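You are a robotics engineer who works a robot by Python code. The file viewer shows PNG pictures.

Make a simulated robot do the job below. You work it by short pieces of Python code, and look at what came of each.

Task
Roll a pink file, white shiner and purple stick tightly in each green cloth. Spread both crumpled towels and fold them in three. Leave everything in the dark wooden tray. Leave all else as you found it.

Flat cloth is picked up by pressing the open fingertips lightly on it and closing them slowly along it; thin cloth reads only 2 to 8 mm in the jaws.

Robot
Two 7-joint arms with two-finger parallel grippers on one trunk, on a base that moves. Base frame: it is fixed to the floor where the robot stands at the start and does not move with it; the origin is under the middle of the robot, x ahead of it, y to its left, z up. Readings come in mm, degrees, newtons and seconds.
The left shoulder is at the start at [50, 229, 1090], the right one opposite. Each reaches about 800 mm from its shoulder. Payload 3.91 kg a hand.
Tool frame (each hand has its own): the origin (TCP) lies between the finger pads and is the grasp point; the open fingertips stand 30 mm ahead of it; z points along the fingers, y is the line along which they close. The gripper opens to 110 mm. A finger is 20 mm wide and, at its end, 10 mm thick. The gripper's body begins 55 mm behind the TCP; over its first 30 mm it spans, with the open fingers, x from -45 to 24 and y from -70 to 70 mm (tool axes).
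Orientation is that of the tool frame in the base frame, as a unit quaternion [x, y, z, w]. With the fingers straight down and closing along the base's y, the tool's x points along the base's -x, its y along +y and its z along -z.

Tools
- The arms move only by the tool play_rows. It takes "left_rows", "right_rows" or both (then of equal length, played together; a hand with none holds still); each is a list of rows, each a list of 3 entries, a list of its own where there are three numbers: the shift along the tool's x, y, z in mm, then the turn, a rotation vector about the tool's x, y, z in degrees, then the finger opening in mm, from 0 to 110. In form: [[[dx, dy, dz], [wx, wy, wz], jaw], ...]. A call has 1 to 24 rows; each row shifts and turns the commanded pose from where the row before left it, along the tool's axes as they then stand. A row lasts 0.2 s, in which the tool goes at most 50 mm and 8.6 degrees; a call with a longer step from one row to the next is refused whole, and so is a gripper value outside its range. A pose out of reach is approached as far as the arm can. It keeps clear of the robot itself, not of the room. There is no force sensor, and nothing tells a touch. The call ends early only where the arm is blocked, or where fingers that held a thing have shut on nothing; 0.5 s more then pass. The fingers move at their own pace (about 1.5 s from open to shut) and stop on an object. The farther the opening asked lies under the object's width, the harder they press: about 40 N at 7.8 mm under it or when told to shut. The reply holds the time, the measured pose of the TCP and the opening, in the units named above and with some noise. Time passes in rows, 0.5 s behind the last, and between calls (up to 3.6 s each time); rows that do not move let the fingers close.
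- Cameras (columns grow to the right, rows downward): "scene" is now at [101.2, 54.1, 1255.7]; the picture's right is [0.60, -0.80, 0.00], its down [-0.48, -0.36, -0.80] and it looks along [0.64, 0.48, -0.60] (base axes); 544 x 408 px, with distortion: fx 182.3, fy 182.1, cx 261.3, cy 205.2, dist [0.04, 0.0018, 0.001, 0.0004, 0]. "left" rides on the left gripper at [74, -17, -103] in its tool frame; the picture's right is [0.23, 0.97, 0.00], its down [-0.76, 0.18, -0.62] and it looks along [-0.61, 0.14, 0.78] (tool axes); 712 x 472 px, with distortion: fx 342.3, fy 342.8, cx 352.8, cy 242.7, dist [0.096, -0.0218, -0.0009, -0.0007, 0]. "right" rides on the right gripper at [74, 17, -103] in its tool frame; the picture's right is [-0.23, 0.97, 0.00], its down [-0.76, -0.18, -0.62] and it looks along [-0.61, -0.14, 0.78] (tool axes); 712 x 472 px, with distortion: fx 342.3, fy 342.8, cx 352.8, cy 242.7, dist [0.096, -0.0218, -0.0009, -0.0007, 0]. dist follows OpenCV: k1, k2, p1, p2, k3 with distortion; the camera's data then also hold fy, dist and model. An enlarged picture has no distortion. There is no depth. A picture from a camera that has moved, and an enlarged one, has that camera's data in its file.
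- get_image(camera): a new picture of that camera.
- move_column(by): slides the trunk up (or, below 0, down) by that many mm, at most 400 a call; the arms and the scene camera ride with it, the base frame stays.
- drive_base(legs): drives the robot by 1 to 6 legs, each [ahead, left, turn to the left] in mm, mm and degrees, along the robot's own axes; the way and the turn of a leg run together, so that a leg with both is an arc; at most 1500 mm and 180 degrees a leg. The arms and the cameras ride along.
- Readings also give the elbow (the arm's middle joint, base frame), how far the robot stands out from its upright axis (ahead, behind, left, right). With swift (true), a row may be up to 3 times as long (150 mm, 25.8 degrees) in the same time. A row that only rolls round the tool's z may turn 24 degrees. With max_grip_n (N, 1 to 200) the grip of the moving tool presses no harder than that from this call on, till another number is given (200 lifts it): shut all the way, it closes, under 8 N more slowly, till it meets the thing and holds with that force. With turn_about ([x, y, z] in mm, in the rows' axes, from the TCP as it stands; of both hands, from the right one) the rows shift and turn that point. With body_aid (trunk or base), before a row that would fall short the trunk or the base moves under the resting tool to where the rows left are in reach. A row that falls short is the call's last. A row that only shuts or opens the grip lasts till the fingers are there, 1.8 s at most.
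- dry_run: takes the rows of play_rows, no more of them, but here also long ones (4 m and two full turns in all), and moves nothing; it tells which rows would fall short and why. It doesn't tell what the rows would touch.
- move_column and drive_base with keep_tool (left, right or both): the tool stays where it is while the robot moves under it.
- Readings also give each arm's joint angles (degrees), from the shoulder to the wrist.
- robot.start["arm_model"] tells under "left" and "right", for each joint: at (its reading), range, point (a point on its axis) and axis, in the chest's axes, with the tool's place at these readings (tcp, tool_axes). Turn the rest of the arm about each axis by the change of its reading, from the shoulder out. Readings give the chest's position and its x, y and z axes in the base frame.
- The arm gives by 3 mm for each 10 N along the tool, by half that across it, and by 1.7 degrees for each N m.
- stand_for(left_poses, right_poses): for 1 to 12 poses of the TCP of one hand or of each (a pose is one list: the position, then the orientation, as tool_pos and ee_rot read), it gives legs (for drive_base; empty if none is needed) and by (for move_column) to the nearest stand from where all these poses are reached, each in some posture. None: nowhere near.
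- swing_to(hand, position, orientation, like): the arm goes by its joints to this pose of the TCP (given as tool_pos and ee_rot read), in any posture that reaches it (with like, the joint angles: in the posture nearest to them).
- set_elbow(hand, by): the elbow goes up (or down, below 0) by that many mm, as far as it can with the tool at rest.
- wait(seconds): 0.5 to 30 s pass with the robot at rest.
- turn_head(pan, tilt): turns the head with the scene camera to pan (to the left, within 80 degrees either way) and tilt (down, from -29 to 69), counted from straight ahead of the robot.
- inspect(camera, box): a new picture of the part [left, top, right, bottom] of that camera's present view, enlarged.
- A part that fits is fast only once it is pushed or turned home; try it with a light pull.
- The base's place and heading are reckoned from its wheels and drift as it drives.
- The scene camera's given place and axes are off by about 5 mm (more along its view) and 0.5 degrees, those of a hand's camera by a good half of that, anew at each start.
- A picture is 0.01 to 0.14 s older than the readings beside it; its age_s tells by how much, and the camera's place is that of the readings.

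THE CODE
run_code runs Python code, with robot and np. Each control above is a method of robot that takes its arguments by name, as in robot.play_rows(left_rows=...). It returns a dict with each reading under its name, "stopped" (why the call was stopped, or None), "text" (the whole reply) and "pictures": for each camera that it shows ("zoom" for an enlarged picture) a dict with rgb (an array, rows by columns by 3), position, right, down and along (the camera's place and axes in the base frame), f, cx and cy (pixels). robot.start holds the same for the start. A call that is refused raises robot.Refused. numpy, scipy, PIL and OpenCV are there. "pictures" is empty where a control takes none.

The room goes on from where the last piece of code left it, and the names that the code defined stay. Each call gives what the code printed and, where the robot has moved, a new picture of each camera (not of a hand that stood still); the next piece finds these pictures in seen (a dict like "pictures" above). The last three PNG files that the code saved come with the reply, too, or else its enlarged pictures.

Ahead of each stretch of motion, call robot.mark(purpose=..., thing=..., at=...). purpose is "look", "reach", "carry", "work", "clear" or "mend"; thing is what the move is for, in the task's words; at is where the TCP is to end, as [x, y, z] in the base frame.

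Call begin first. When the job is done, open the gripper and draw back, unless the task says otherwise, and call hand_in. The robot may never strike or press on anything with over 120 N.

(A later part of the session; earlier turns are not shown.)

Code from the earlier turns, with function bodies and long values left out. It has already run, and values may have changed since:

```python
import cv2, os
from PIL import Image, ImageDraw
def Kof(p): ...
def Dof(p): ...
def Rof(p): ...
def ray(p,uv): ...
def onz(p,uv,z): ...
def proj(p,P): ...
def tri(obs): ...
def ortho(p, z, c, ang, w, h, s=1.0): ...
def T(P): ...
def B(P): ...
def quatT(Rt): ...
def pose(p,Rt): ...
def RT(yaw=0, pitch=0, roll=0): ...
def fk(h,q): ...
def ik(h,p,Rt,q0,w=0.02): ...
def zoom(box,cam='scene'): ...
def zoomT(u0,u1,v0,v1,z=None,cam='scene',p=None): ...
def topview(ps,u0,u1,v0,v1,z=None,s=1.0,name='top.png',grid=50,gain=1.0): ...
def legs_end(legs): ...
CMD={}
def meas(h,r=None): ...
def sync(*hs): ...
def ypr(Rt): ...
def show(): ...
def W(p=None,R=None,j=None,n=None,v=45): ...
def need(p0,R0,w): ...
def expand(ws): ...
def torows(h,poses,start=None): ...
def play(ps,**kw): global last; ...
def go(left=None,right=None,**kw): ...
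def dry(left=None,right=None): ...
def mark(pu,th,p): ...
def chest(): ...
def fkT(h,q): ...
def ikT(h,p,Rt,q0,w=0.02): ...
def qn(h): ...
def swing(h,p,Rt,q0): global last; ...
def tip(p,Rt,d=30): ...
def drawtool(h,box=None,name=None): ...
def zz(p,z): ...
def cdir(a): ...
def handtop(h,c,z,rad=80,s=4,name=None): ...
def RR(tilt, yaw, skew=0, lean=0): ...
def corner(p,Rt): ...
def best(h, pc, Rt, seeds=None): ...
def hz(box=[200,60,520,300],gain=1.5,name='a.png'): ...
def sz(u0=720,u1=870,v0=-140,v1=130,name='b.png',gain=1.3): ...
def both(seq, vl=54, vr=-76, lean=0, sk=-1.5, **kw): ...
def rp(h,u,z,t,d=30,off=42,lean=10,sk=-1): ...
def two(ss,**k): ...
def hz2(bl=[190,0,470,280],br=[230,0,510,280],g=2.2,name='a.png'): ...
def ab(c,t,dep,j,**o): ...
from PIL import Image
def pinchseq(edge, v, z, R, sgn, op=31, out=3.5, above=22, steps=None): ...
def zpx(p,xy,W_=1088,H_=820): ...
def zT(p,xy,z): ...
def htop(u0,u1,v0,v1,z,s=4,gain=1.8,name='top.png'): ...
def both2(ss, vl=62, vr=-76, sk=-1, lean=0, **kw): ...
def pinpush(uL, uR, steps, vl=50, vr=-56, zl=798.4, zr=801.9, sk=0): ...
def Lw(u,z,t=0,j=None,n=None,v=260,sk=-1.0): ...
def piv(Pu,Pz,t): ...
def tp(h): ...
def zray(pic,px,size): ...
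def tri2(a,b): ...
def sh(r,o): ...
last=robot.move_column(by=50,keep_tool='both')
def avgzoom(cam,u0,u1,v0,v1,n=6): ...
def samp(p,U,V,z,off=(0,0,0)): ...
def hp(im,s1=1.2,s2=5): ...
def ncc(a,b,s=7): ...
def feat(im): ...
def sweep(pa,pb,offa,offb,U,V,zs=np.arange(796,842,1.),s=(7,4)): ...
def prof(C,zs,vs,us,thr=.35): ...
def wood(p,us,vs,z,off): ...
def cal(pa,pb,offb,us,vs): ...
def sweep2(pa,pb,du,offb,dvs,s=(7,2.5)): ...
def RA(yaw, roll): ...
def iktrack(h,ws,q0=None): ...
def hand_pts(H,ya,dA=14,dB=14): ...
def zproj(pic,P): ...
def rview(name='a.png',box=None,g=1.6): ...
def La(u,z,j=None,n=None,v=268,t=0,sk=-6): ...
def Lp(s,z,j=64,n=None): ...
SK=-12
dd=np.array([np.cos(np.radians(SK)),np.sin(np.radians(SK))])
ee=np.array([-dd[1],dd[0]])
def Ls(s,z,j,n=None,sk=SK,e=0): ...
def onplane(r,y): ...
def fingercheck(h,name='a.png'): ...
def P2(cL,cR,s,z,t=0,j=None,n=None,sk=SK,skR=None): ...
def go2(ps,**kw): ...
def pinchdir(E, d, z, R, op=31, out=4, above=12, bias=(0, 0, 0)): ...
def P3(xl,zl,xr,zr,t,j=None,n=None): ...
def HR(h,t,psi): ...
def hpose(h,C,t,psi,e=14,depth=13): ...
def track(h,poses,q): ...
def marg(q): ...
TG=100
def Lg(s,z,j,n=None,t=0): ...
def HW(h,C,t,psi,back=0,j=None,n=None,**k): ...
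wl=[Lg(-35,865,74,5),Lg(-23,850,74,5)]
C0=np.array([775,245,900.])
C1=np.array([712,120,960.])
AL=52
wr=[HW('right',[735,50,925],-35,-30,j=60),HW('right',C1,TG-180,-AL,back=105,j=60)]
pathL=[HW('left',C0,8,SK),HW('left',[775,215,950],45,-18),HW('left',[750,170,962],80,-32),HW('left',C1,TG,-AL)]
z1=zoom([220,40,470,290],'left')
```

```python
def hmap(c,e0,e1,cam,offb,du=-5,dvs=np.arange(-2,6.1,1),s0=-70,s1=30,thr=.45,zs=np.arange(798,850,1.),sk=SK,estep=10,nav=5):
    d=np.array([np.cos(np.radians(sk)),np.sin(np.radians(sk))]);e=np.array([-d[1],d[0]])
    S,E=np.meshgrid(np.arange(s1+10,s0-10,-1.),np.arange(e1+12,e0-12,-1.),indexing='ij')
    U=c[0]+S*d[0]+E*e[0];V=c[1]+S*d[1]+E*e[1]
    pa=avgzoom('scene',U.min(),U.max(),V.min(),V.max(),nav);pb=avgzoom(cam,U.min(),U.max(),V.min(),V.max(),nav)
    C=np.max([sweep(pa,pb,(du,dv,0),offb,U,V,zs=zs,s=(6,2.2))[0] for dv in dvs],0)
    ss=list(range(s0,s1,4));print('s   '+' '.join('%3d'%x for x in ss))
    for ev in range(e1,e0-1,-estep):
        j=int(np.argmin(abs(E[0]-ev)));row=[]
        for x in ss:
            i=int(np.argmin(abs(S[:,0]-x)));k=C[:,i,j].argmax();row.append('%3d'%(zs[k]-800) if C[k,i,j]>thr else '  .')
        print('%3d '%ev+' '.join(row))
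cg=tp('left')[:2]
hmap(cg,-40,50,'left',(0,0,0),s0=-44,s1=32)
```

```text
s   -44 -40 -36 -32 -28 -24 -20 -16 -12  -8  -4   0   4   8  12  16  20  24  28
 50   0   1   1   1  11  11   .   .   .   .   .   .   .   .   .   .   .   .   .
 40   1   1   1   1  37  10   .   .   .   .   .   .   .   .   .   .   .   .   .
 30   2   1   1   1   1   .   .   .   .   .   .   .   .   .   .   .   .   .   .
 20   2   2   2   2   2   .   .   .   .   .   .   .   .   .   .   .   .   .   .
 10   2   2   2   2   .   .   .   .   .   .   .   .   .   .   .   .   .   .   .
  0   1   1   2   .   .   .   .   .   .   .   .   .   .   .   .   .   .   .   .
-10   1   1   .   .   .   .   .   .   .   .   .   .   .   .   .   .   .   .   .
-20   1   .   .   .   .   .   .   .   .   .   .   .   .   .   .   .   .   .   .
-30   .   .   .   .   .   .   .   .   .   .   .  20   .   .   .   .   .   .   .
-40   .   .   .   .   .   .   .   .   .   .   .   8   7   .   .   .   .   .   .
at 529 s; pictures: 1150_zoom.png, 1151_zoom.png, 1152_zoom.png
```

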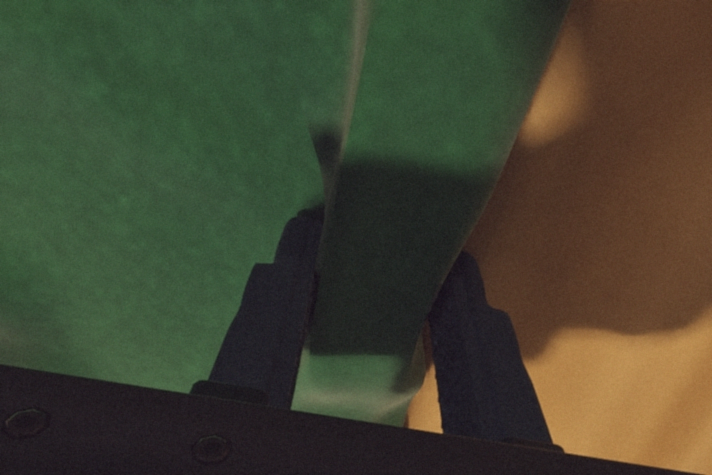

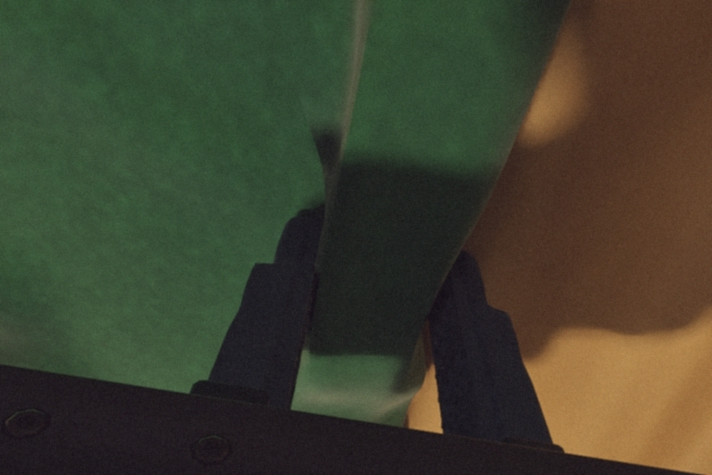

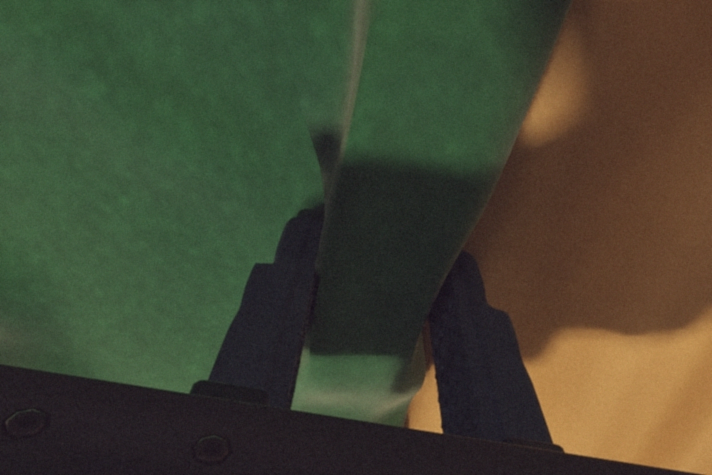

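```python
last=robot.wait(seconds=0.5) if False else last
zs_=sz(700,860,140,360,gain=1.5)
def toSE(P): q=np.array(P[:2])-cg;return np.round([q@dd,q@ee,P[2]],1)
for px in[(570,296),(600,301),(660,309),(720,318),(820,350),(890,337),(200,236)]:
    print(px,[toSE(zT(zs_,px,z)+[5,-2,0]).tolist() for z in(820,826,832)])
zr=zoom([255,170,325,270],'right')
Image.fromarray((255*np.clip(cv2.resize(zr['rgb'],None,fx=1.5,fy=1.5)/255.*1.8,0,1)**0.8).astype('u1')).rotate(90,expand=True).save('a.png')
im=Image.fromarray((255*np.clip(zr['rgb']/255.*1.8,0,1)**0.8).astype('u1')).resize((1068,712));d=ImageDraw.Draw(im)
for ev,col in((0,(255,0,0)),(50,(255,255,0))):
  for z in(812,822,832):
    pts=[zproj(zr,np.r_[cg+s*dd+ev*ee,z]+[-5,0,3.3])*1.5 for s in(-17,17)];d.line([tuple(q) for q in pts],fill=col)
im.rotate(90,expand=True).save('a.png')
```

```text
(570, 296) [[20.0, 1.2, 820.0], [15.4, -1.3, 826.0], [10.8, -3.7, 832.0]]
(600, 301) [[20.0, -6.1, 820.0], [15.4, -8.5, 826.0], [10.7, -10.8, 832.0]]
(660, 309) [[20.3, -20.4, 820.0], [15.7, -22.6, 826.0], [11.1, -24.7, 832.0]]
(720, 318) [[20.5, -34.7, 820.0], [15.8, -36.7, 826.0], [11.2, -38.7, 832.0]]
(820, 350) [[15.9, -59.6, 820.0], [11.3, -61.3, 826.0], [6.8, -63.0, 832.0]]
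(890, 337) [[22.7, -74.2, 820.0], [18.0, -75.7, 826.0], [13.4, -77.2, 832.0]]
(200, 236) [[20.6, 92.6, 820.0], [15.9, 89.0, 826.0], [11.3, 85.3, 832.0]]
at 533 s; pictures: b.png, a.png
```

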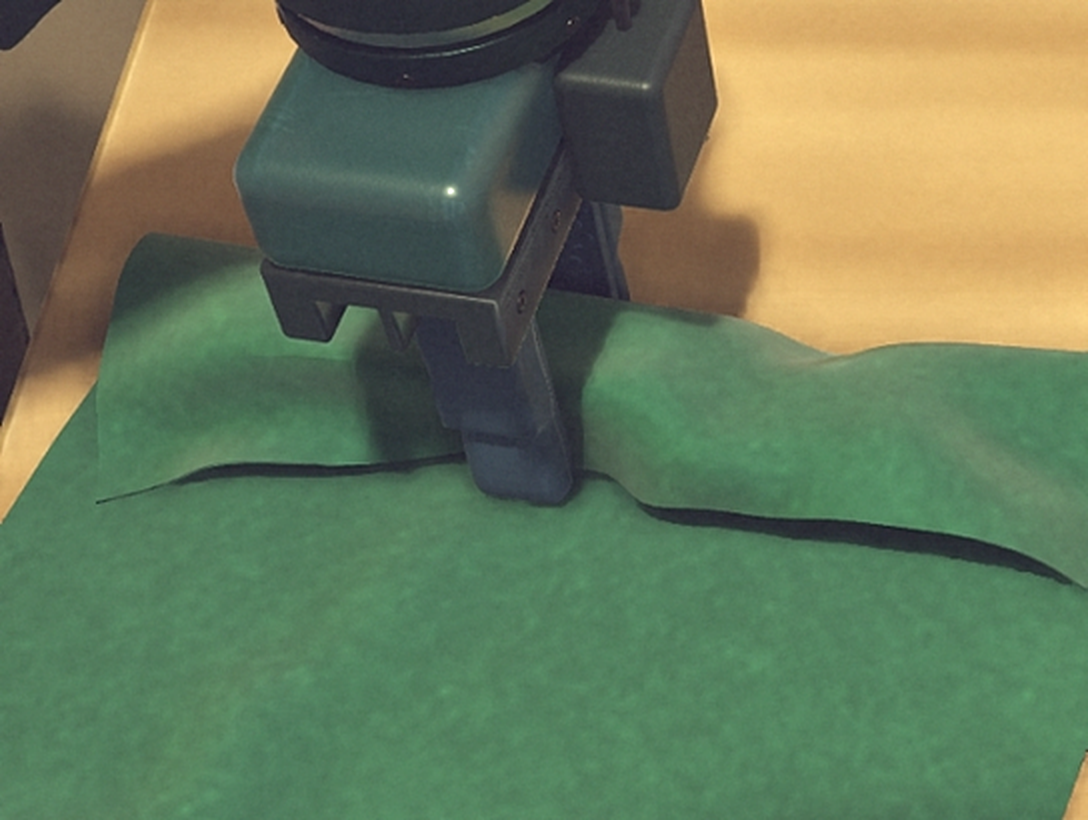

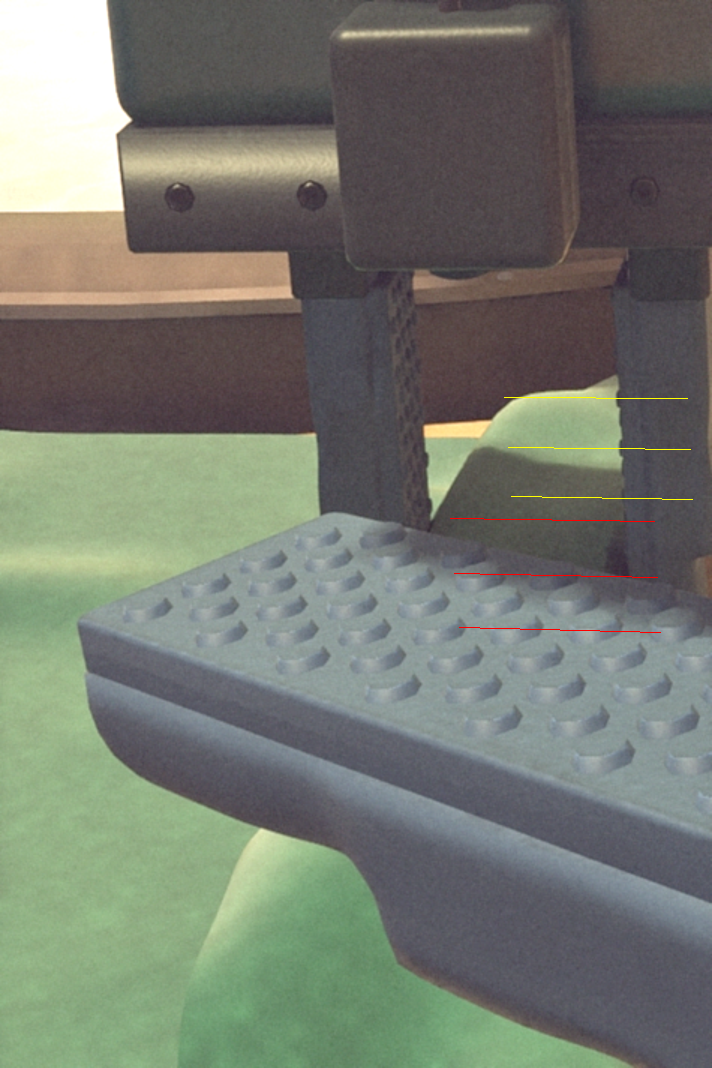

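```python
print(robot.get_image(camera='left').get('left_finger_gap'))
mark('work','green cloth roll',(713,142,957))
c=np.r_[cg-14*ee,0]
pathL=[HW('left',[c[0]-3,c[1],850],0,SK,n=2),HW('left',[775,240,905],10,SK,n=3),HW('left',[765,210,950],45,-18,n=6),HW('left',[745,168,962],80,-32,n=6),HW('left',C1,TG,-AL,n=5)]
r=go(left=pathL);show()
def views(C,rad=150,g=1.6):
    p=robot.get_image(camera='scene')['pictures']['scene']
    uv=proj(p,[B(np.array(C)+[a,b,c_]) for a in(-rad*.8,rad*.8) for b in(-rad,rad) for c_ in(-rad*.6,40)])
    z=zoom([*np.maximum(uv.min(0),0),*np.minimum(uv.max(0),[544,408])]);Image.fromarray((255*np.clip(z['rgb']/255.*g,0,1)**0.9).astype('u1')).resize((1088,820),Image.LANCZOS).save('b.png')
    ims=[np.rot90(cv2.resize(robot.get_image(camera=h)['pictures'][h]['rgb'],None,fx=1.4,fy=1.4),k) for h,k in(('left',1),('right',1))]
    Image.fromarray((255*np.clip(np.hstack(ims)/255.*1.8,0,1)**0.8).astype('u1')).save('a.png');return z
zs_=views(C1)
```

```text
None
left [712.4 140.5 956.2] ypr [-141.9   -0.2  100. ] gap 34.6 err [-0.3 -1.3 -0.8] q [ 46.  44. -87. 121. -73. -32.  31.] elb [530. 577. 974.]
right [773.7  15.5 980.1] ypr [38.3  0.1 80. ] gap 59.8 err [-1.2 -1.2 -1.1] q [  63.   29.  -58.   56.  140. -108.   -2.] elb [ 602. -218. 1017.]
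t 541.7 stopped None chest [ 302.4  148.7 1137.1]
at 543 s; pictures: scene, left, b.png, a.png
```

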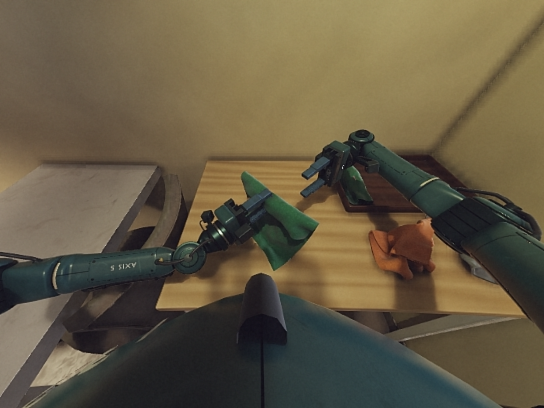

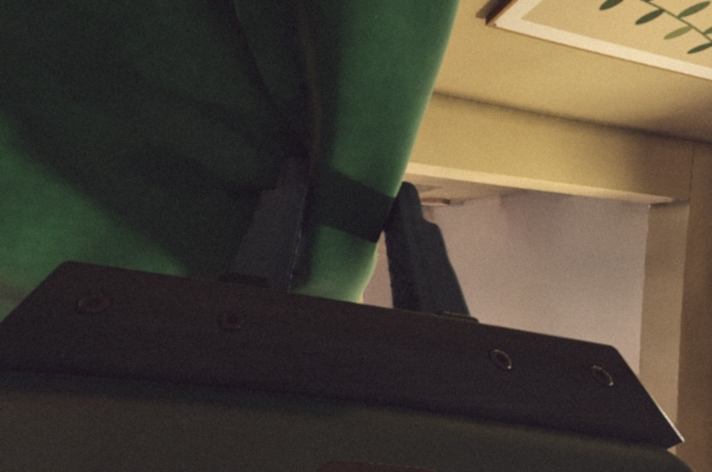

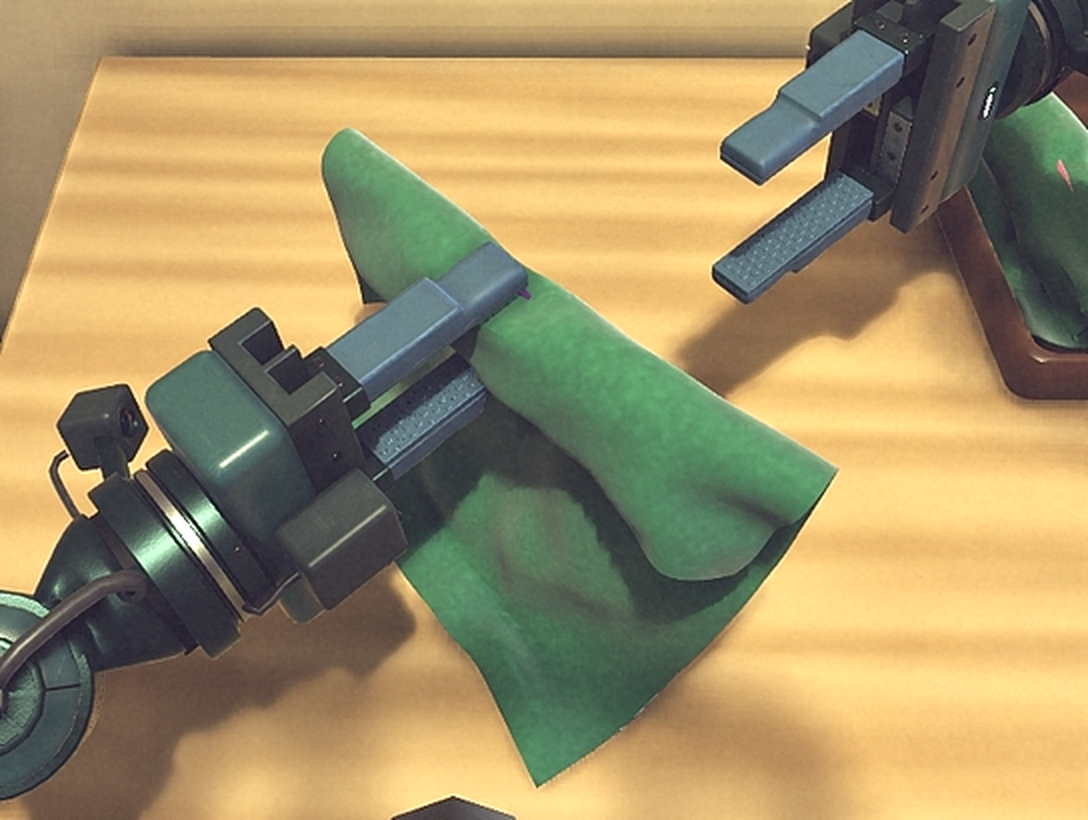

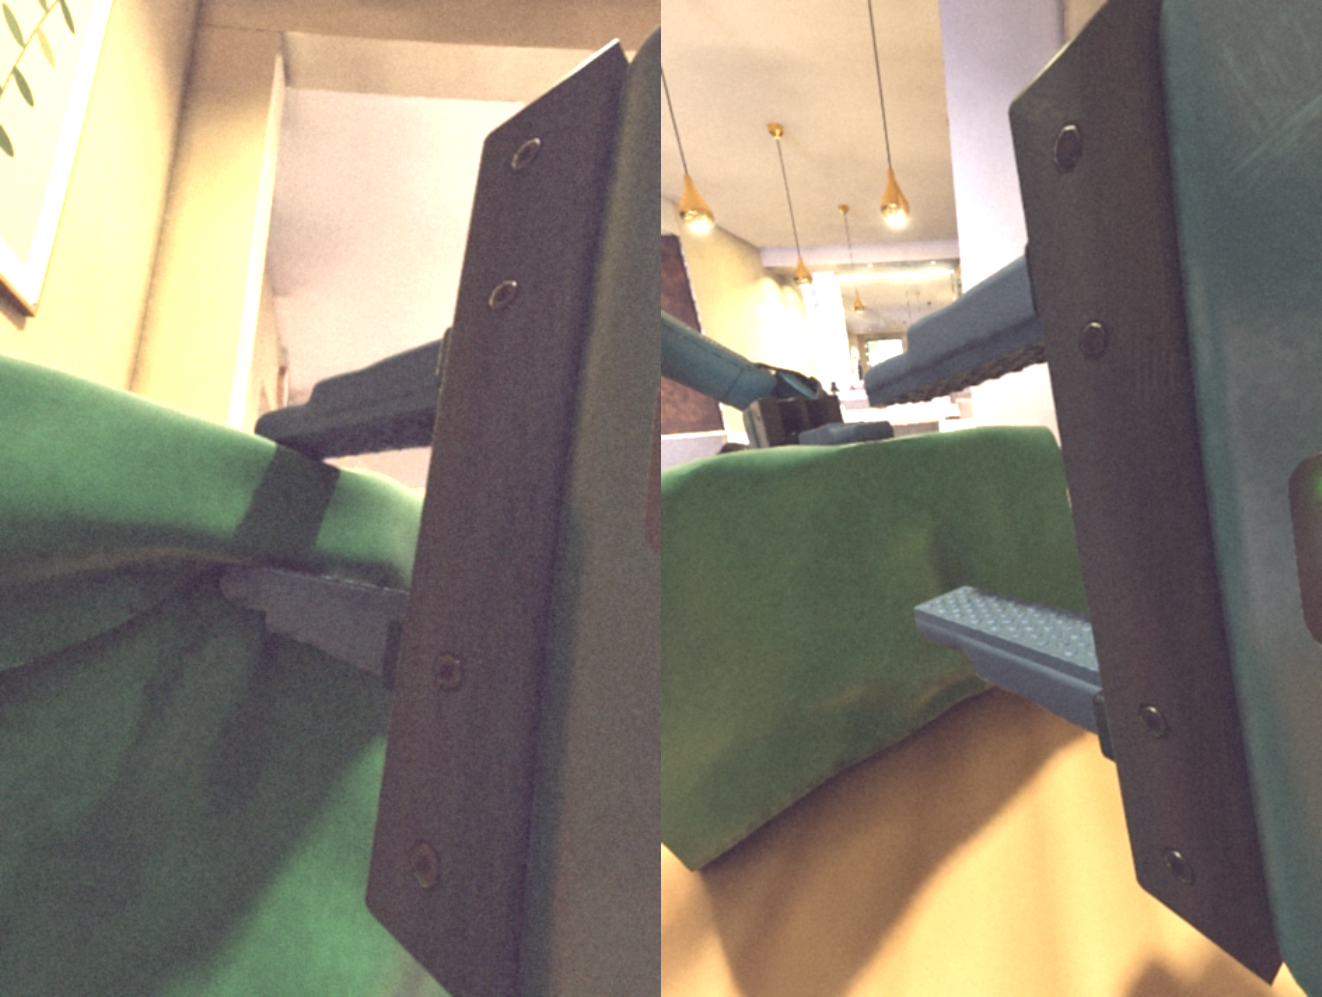

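```python
def drawf(pic,hs,scale,g=1.8,off=(0,0,0)):
    im=Image.fromarray((255*np.clip(pic['rgb']/255.*g,0,1)**0.8).astype('u1'));im=im.resize((int(im.width*scale),int(im.height*scale)),Image.LANCZOS);d=ImageDraw.Draw(im)
    for h in hs:
        p,Rm=meas(h);gp=last[h+'_finger_gap']/2
        for sy in(1,-1):
            for yy,col in((gp,(255,0,0)),(gp+10,(255,255,0))):
                pts=[zproj(pic,p+np.array(off)+Rm@np.array([x,sy*yy,z]))*scale for x,z in((10,10),(10,30),(-10,30),(-10,10))]
                d.line([tuple(q) for q in pts],fill=col,width=1)
    return im
def zoomP(cam,pts,pad=12):
    p=robot.get_image(camera=cam)['pictures'][cam];uv=proj(p,[B(q) for q in pts]);H_,W_=p['rgb'].shape[:2]
    return zoom([*np.maximum(uv.min(0)-pad,0),*np.minimum(uv.max(0)+pad,[W_,H_])],cam)
def mtip(h): p,R=meas(h);return p+30*R[:,2]
a=mtip('left');b=mtip('right')
zr=zoomP('right',[a+[0,0,30],a-[0,0,20]],45);drawf(zr,['left'],1.6).rotate(90,expand=True).save('a.png')
zs_=zoomP('scene',[a+[0,0,30],a-[0,0,20],b+[0,0,40],b-[0,0,40]],14);drawf(zs_,['left','right'],2.2,1.4).save('b.png')
```

```text
at 544 s; pictures: a.png, b.png
```

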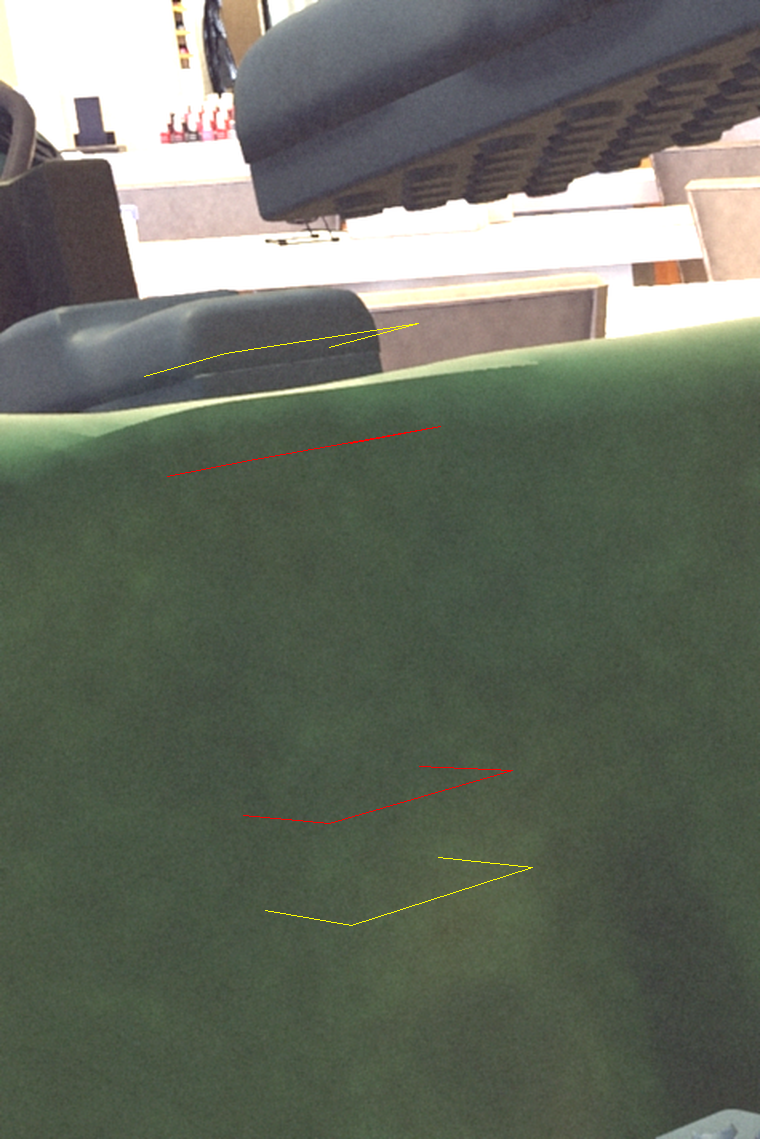

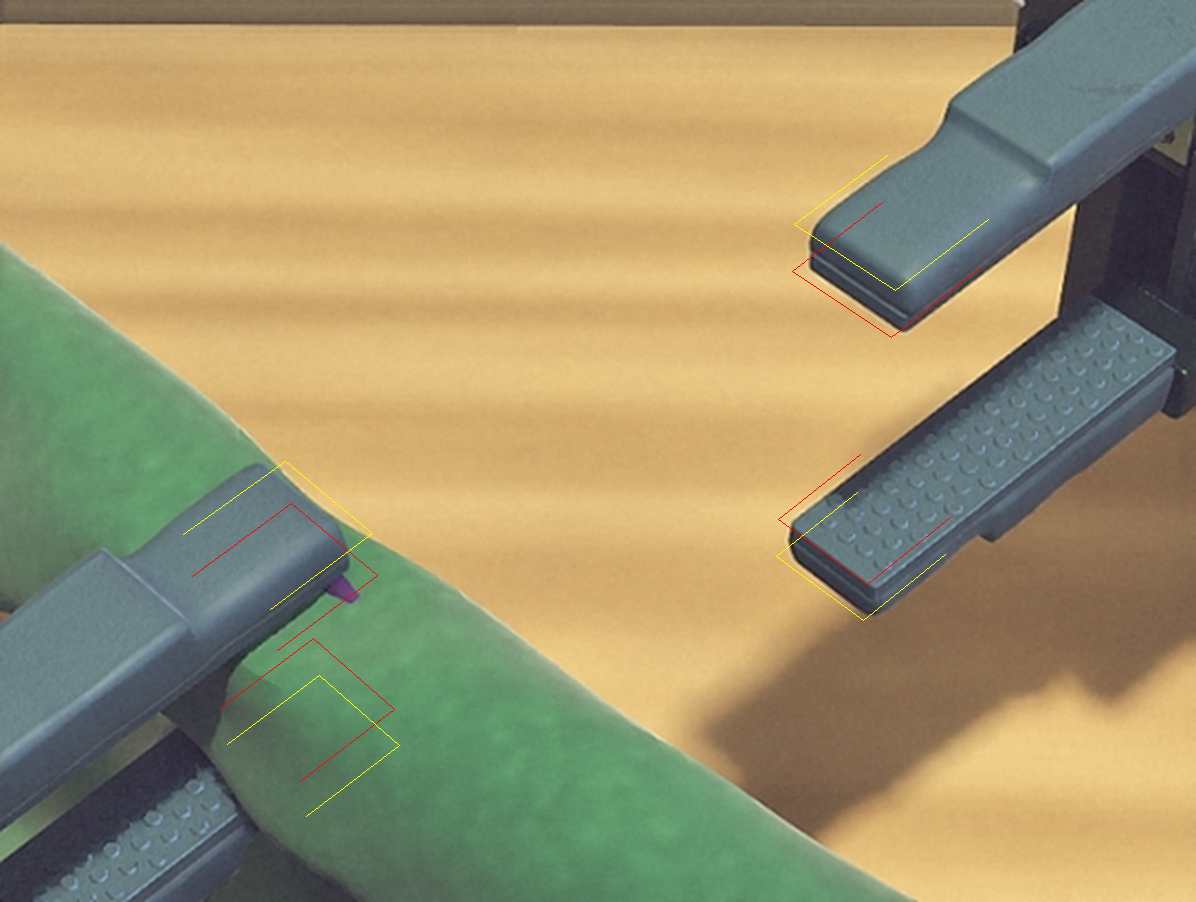

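```python
OFF=np.array([-3.7,6,3.2])
def recv(h,giver,off,bias,e=28):
    p,RA_=meas(giver);tA=p+30*RA_[:,2]+off+bias
    RB=CMD[h][1];up=RB[:,1]*np.sign(RB[2,1]);xB=RB[:,0]
    def P(depth,dy,j,n=None): return W(tip(tA+e*xB+depth*RB[:,2]+dy*up,RB),RB,j,n=n)
    return P
P=recv('right','left',OFF,np.array([1.2,1.2,1.1]))
mark('work','green cloth roll',P(27,0,0)['p'])
ws=[P(-25,-6.7,60,2),P(-4,-6.7,60,2),P(18,-6.7,60,3)]
dry(right=ws)
r=go(right=ws,max_grip_n=5);show()
zs_=views(C1,130)
```

```text
every row is in reach
left [712.4 140.7 956.5] ypr [-141.9   -0.2  100. ] gap 34.6 err [-0.3 -1.1 -0.5] q [ 46.  44. -87. 121. -73. -33.  31.] elb [530. 577. 974.]
right [712.9  96.3 959.8] ypr [38.3  0.1 80.2] gap 59.8 err [-1.2 -0.6 -1.4] q [ 55.  30. -60.  77. 139. -91.   3.] elb [ 582. -222.  986.]
t 546.0 stopped None chest [ 302.4  148.7 1136.8]
at 546 s; pictures: scene, right, b.png, a.png
```

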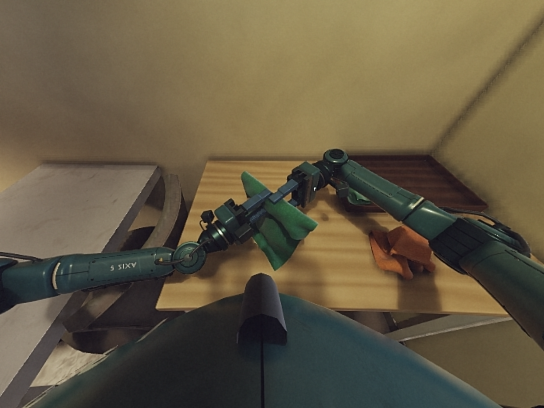

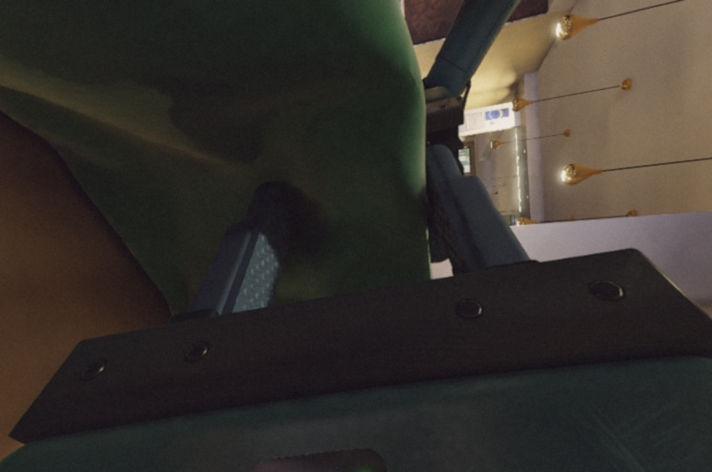

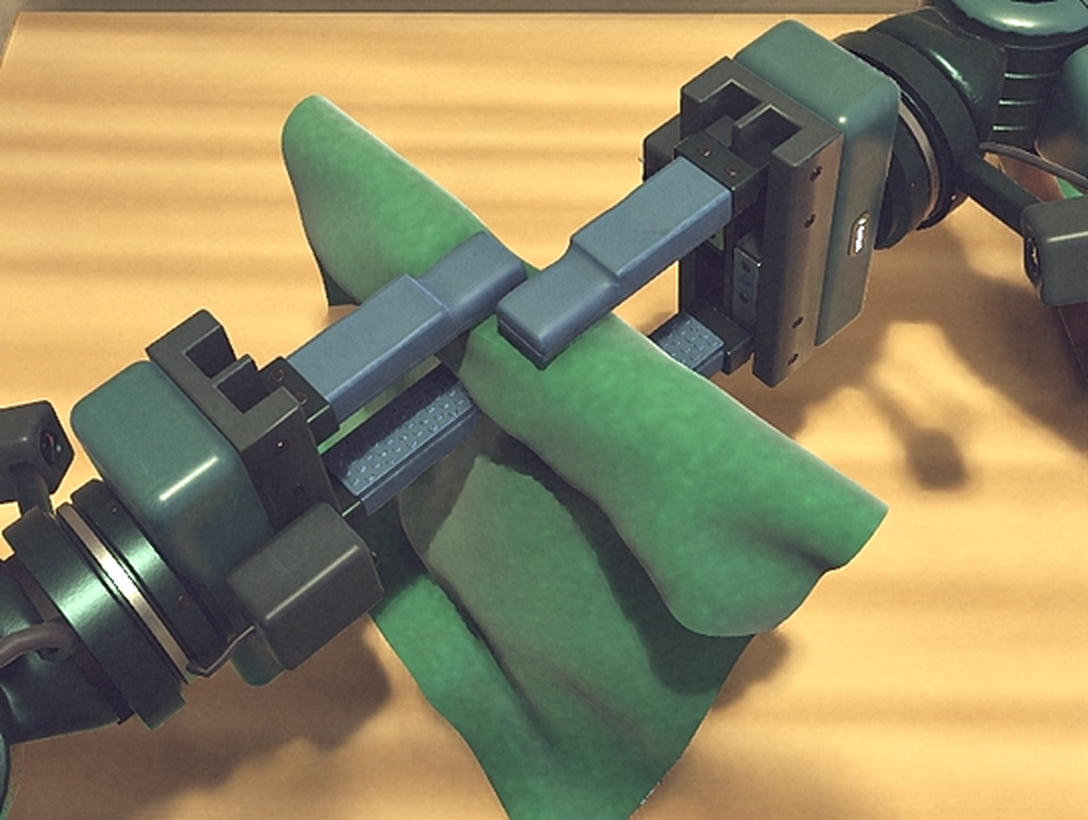

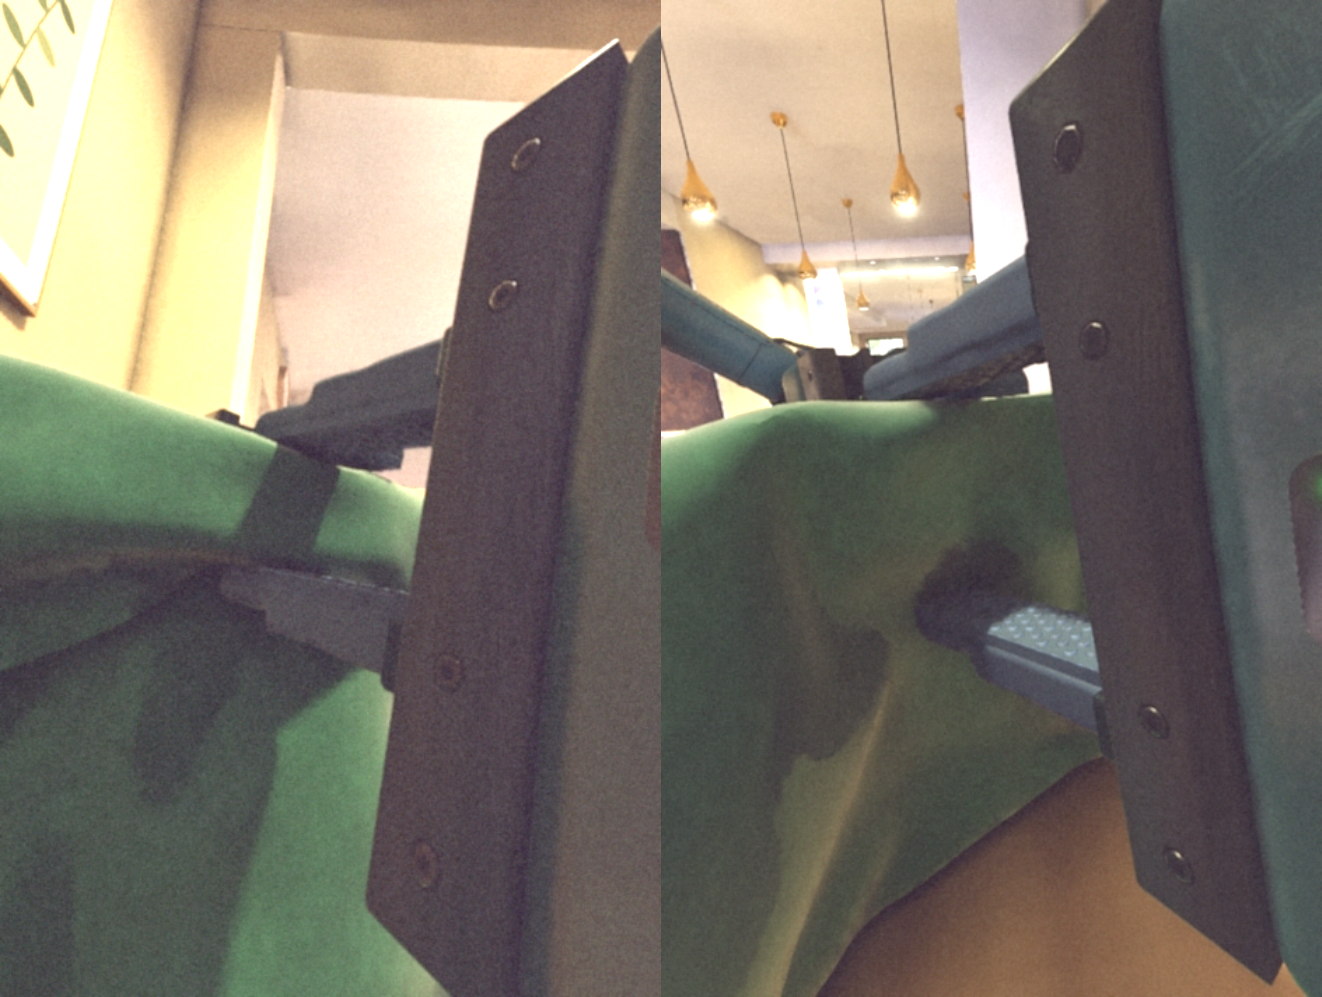

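```python
r=go(right=[P(22,-5,53,2),P(26,-2.5,46,2),P(28,0,39,2),W(j=25,n=1),W(n=2)],max_grip_n=5);show()
zs_=views(C1,130)
```

```text
left [712.6 140.8 956.1] ypr [-141.8   -0.3   99.9] gap 34.3 err [-0.1 -1.  -0.9] q [ 46.  44. -87. 121. -73. -32.  30.] elb [530. 577. 974.]
right [705.9 104.6 965.5] ypr [37.9 -0.  80. ] gap 35.1 err [-1.4 -1.  -0.6] q [ 55.  30. -59.  80. 138. -89.   5.] elb [ 580. -223.  985.]
t 548.8 stopped None chest [ 302.4  148.7 1136.8]
at 550 s; pictures: scene, right, b.png, a.png
```

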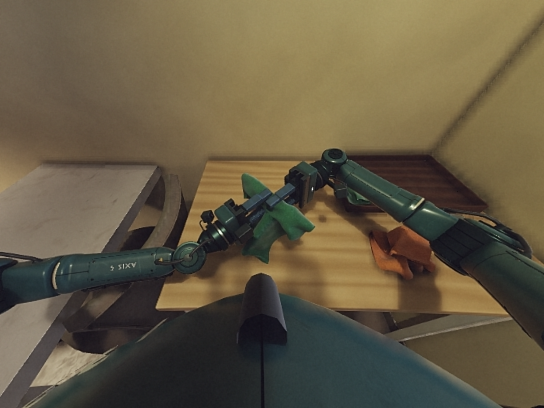

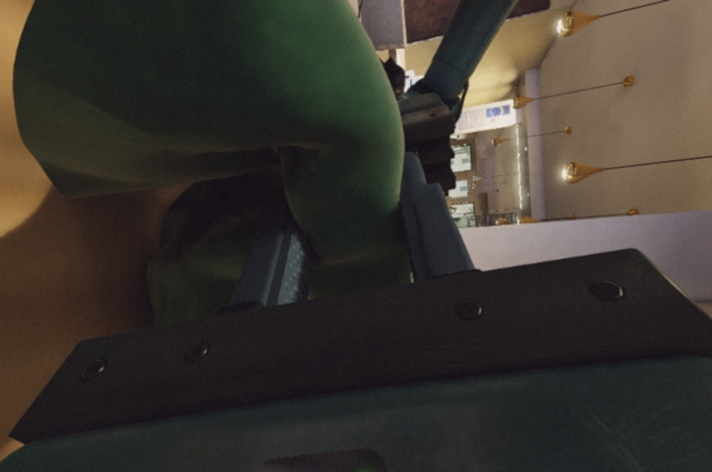

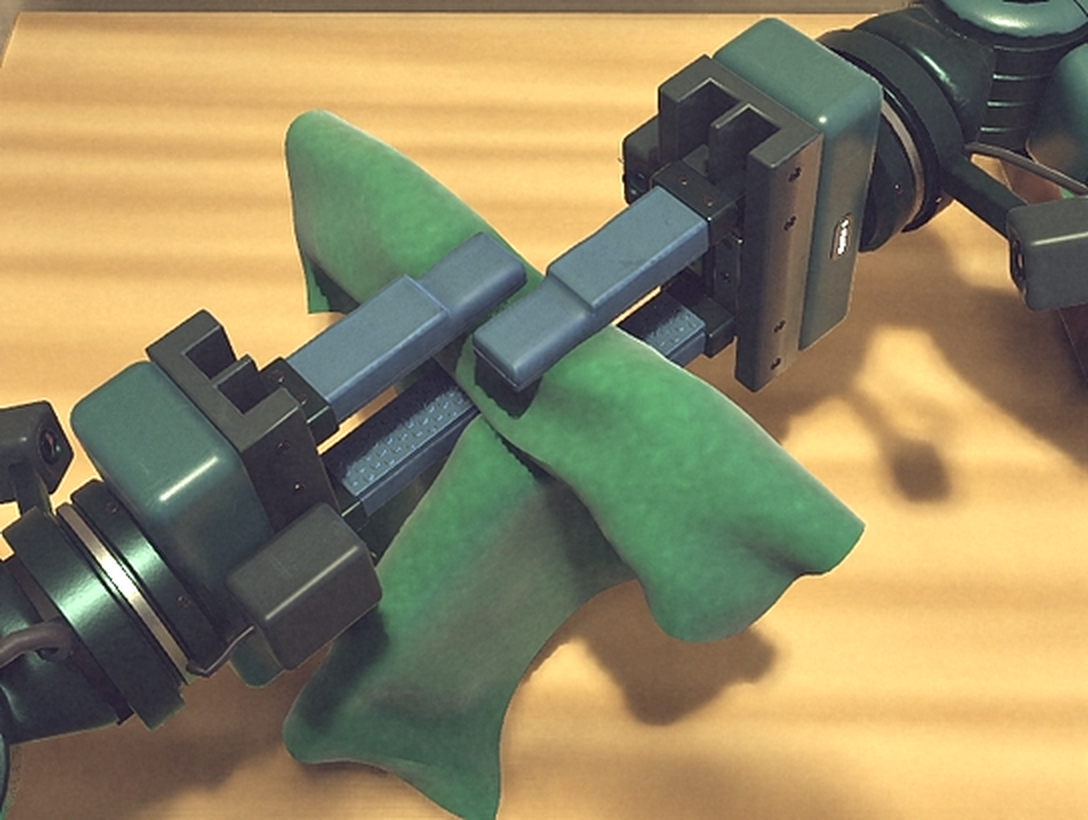

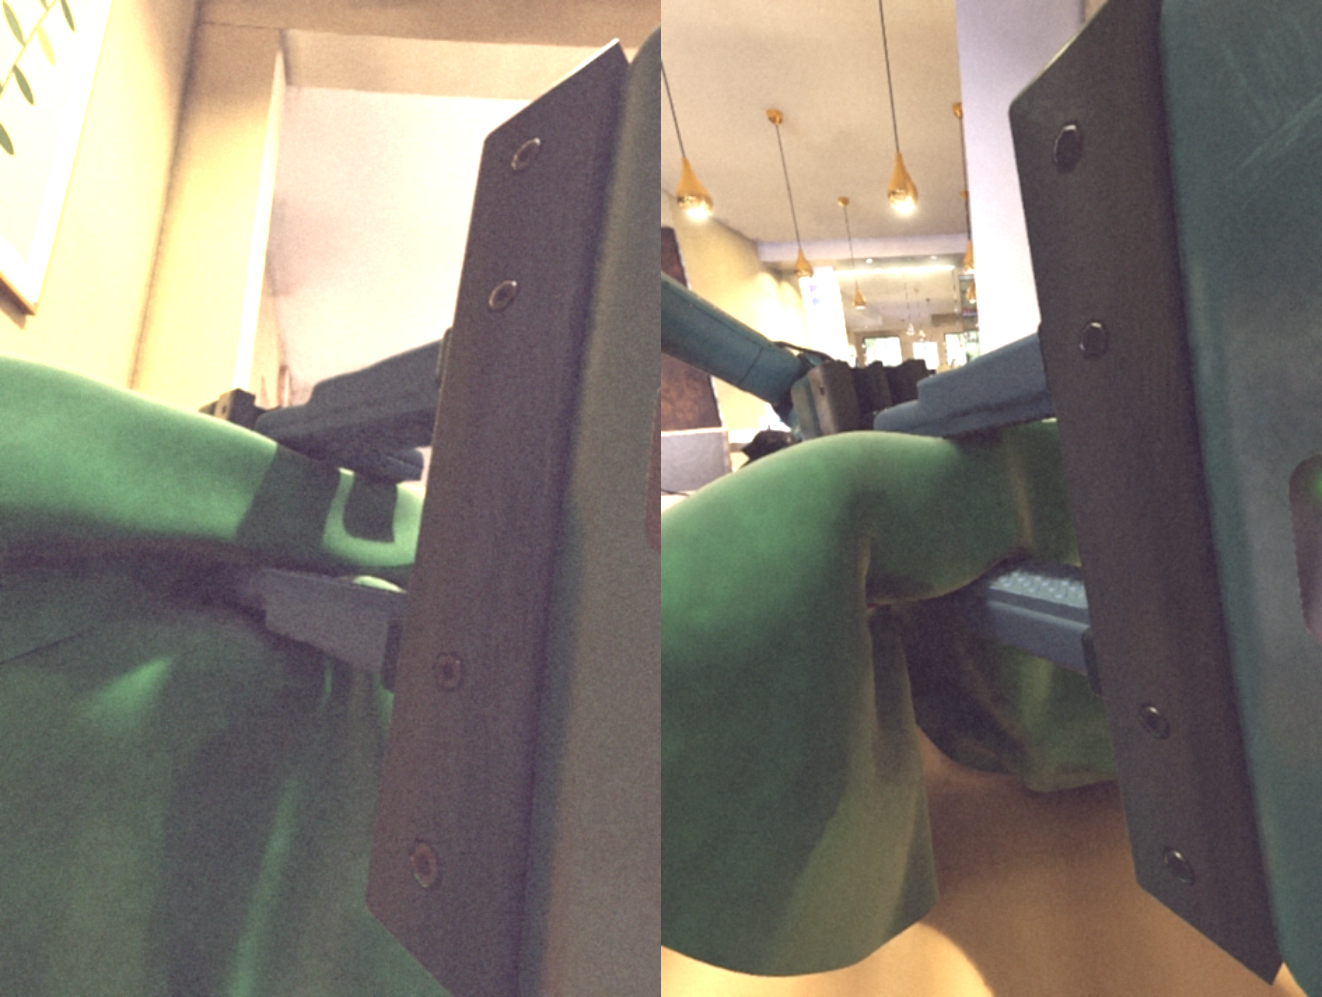

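```python
pL,RL_=CMD['left'];zA=RL_[:,2]
mark('clear','green cloth roll',pL-90*zA)
r=go(left=[W(j=46,n=3),W(pL-15*zA,RL_,n=1),W(pL-45*zA,RL_,n=1),W(pL-85*zA,RL_,60,n=1)]);show()
C2=np.array([712,176,960.])
mark('work','green cloth roll',(735,110,1010))
wl=[HW('left',[690,290,975],70,-35,j=60,n=5),HW('left',[730,345,960],15,-10,j=60,n=8)]
wr=[HW('right',[725,110,985],-45,-38,n=5),HW('right',[735,110,995],10,-10,n=8)]
dry(left=wl,right=wr)
r=go(left=wl,right=wr);show()
zs_=views([735,110,990],150)
```

```text
left [660.8 205.9 941.8] ypr [-141.9    0.1  100.3] gap 60.3 err [-0.4 -1.9 -0.5] q [ 41.  59. -91. 129. -91. -36.  44.] elb [ 474.  630. 1001.]
right [706.2 104.9 964.2] ypr [37.8  0.1 80.3] gap 33.3 err [-1.1 -0.7 -1.9] q [ 54.  30. -59.  80. 138. -89.   5.] elb [ 580. -222.  984.]
t 551.8 stopped None chest [ 302.2  148.6 1136.9]
left hand would fall short: row 1, 2 (row 1: joint 4 at its end (1 is at the shoulder); short by 36.0 mm and 11.0 degrees; another posture of the arm reaches the last pose; with body_aid the robot looks for a place from which the rows are in reach)
left [677.4 276.1 966.7] ypr [-130.5    1.    80.1] gap 60.3 err [-50.7 -83.4  -9.7] q [ 53.  75. -90. 144. -37. -32.  10.] elb [ 437.  671. 1077.]
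right [721.8  93.2 989.1] ypr [49.2  0.5 52. ] gap 33.3 err [ -7.8  -3.5 -22.6] q [ 72.  27. -67.  80. 124. -98.   7.] elb [ 620. -209. 1054.]
t 553.1 stopped None chest [ 302.4  148.6 1136.9]
at 554 s; pictures: scene, right, left, b.png, a.png
```

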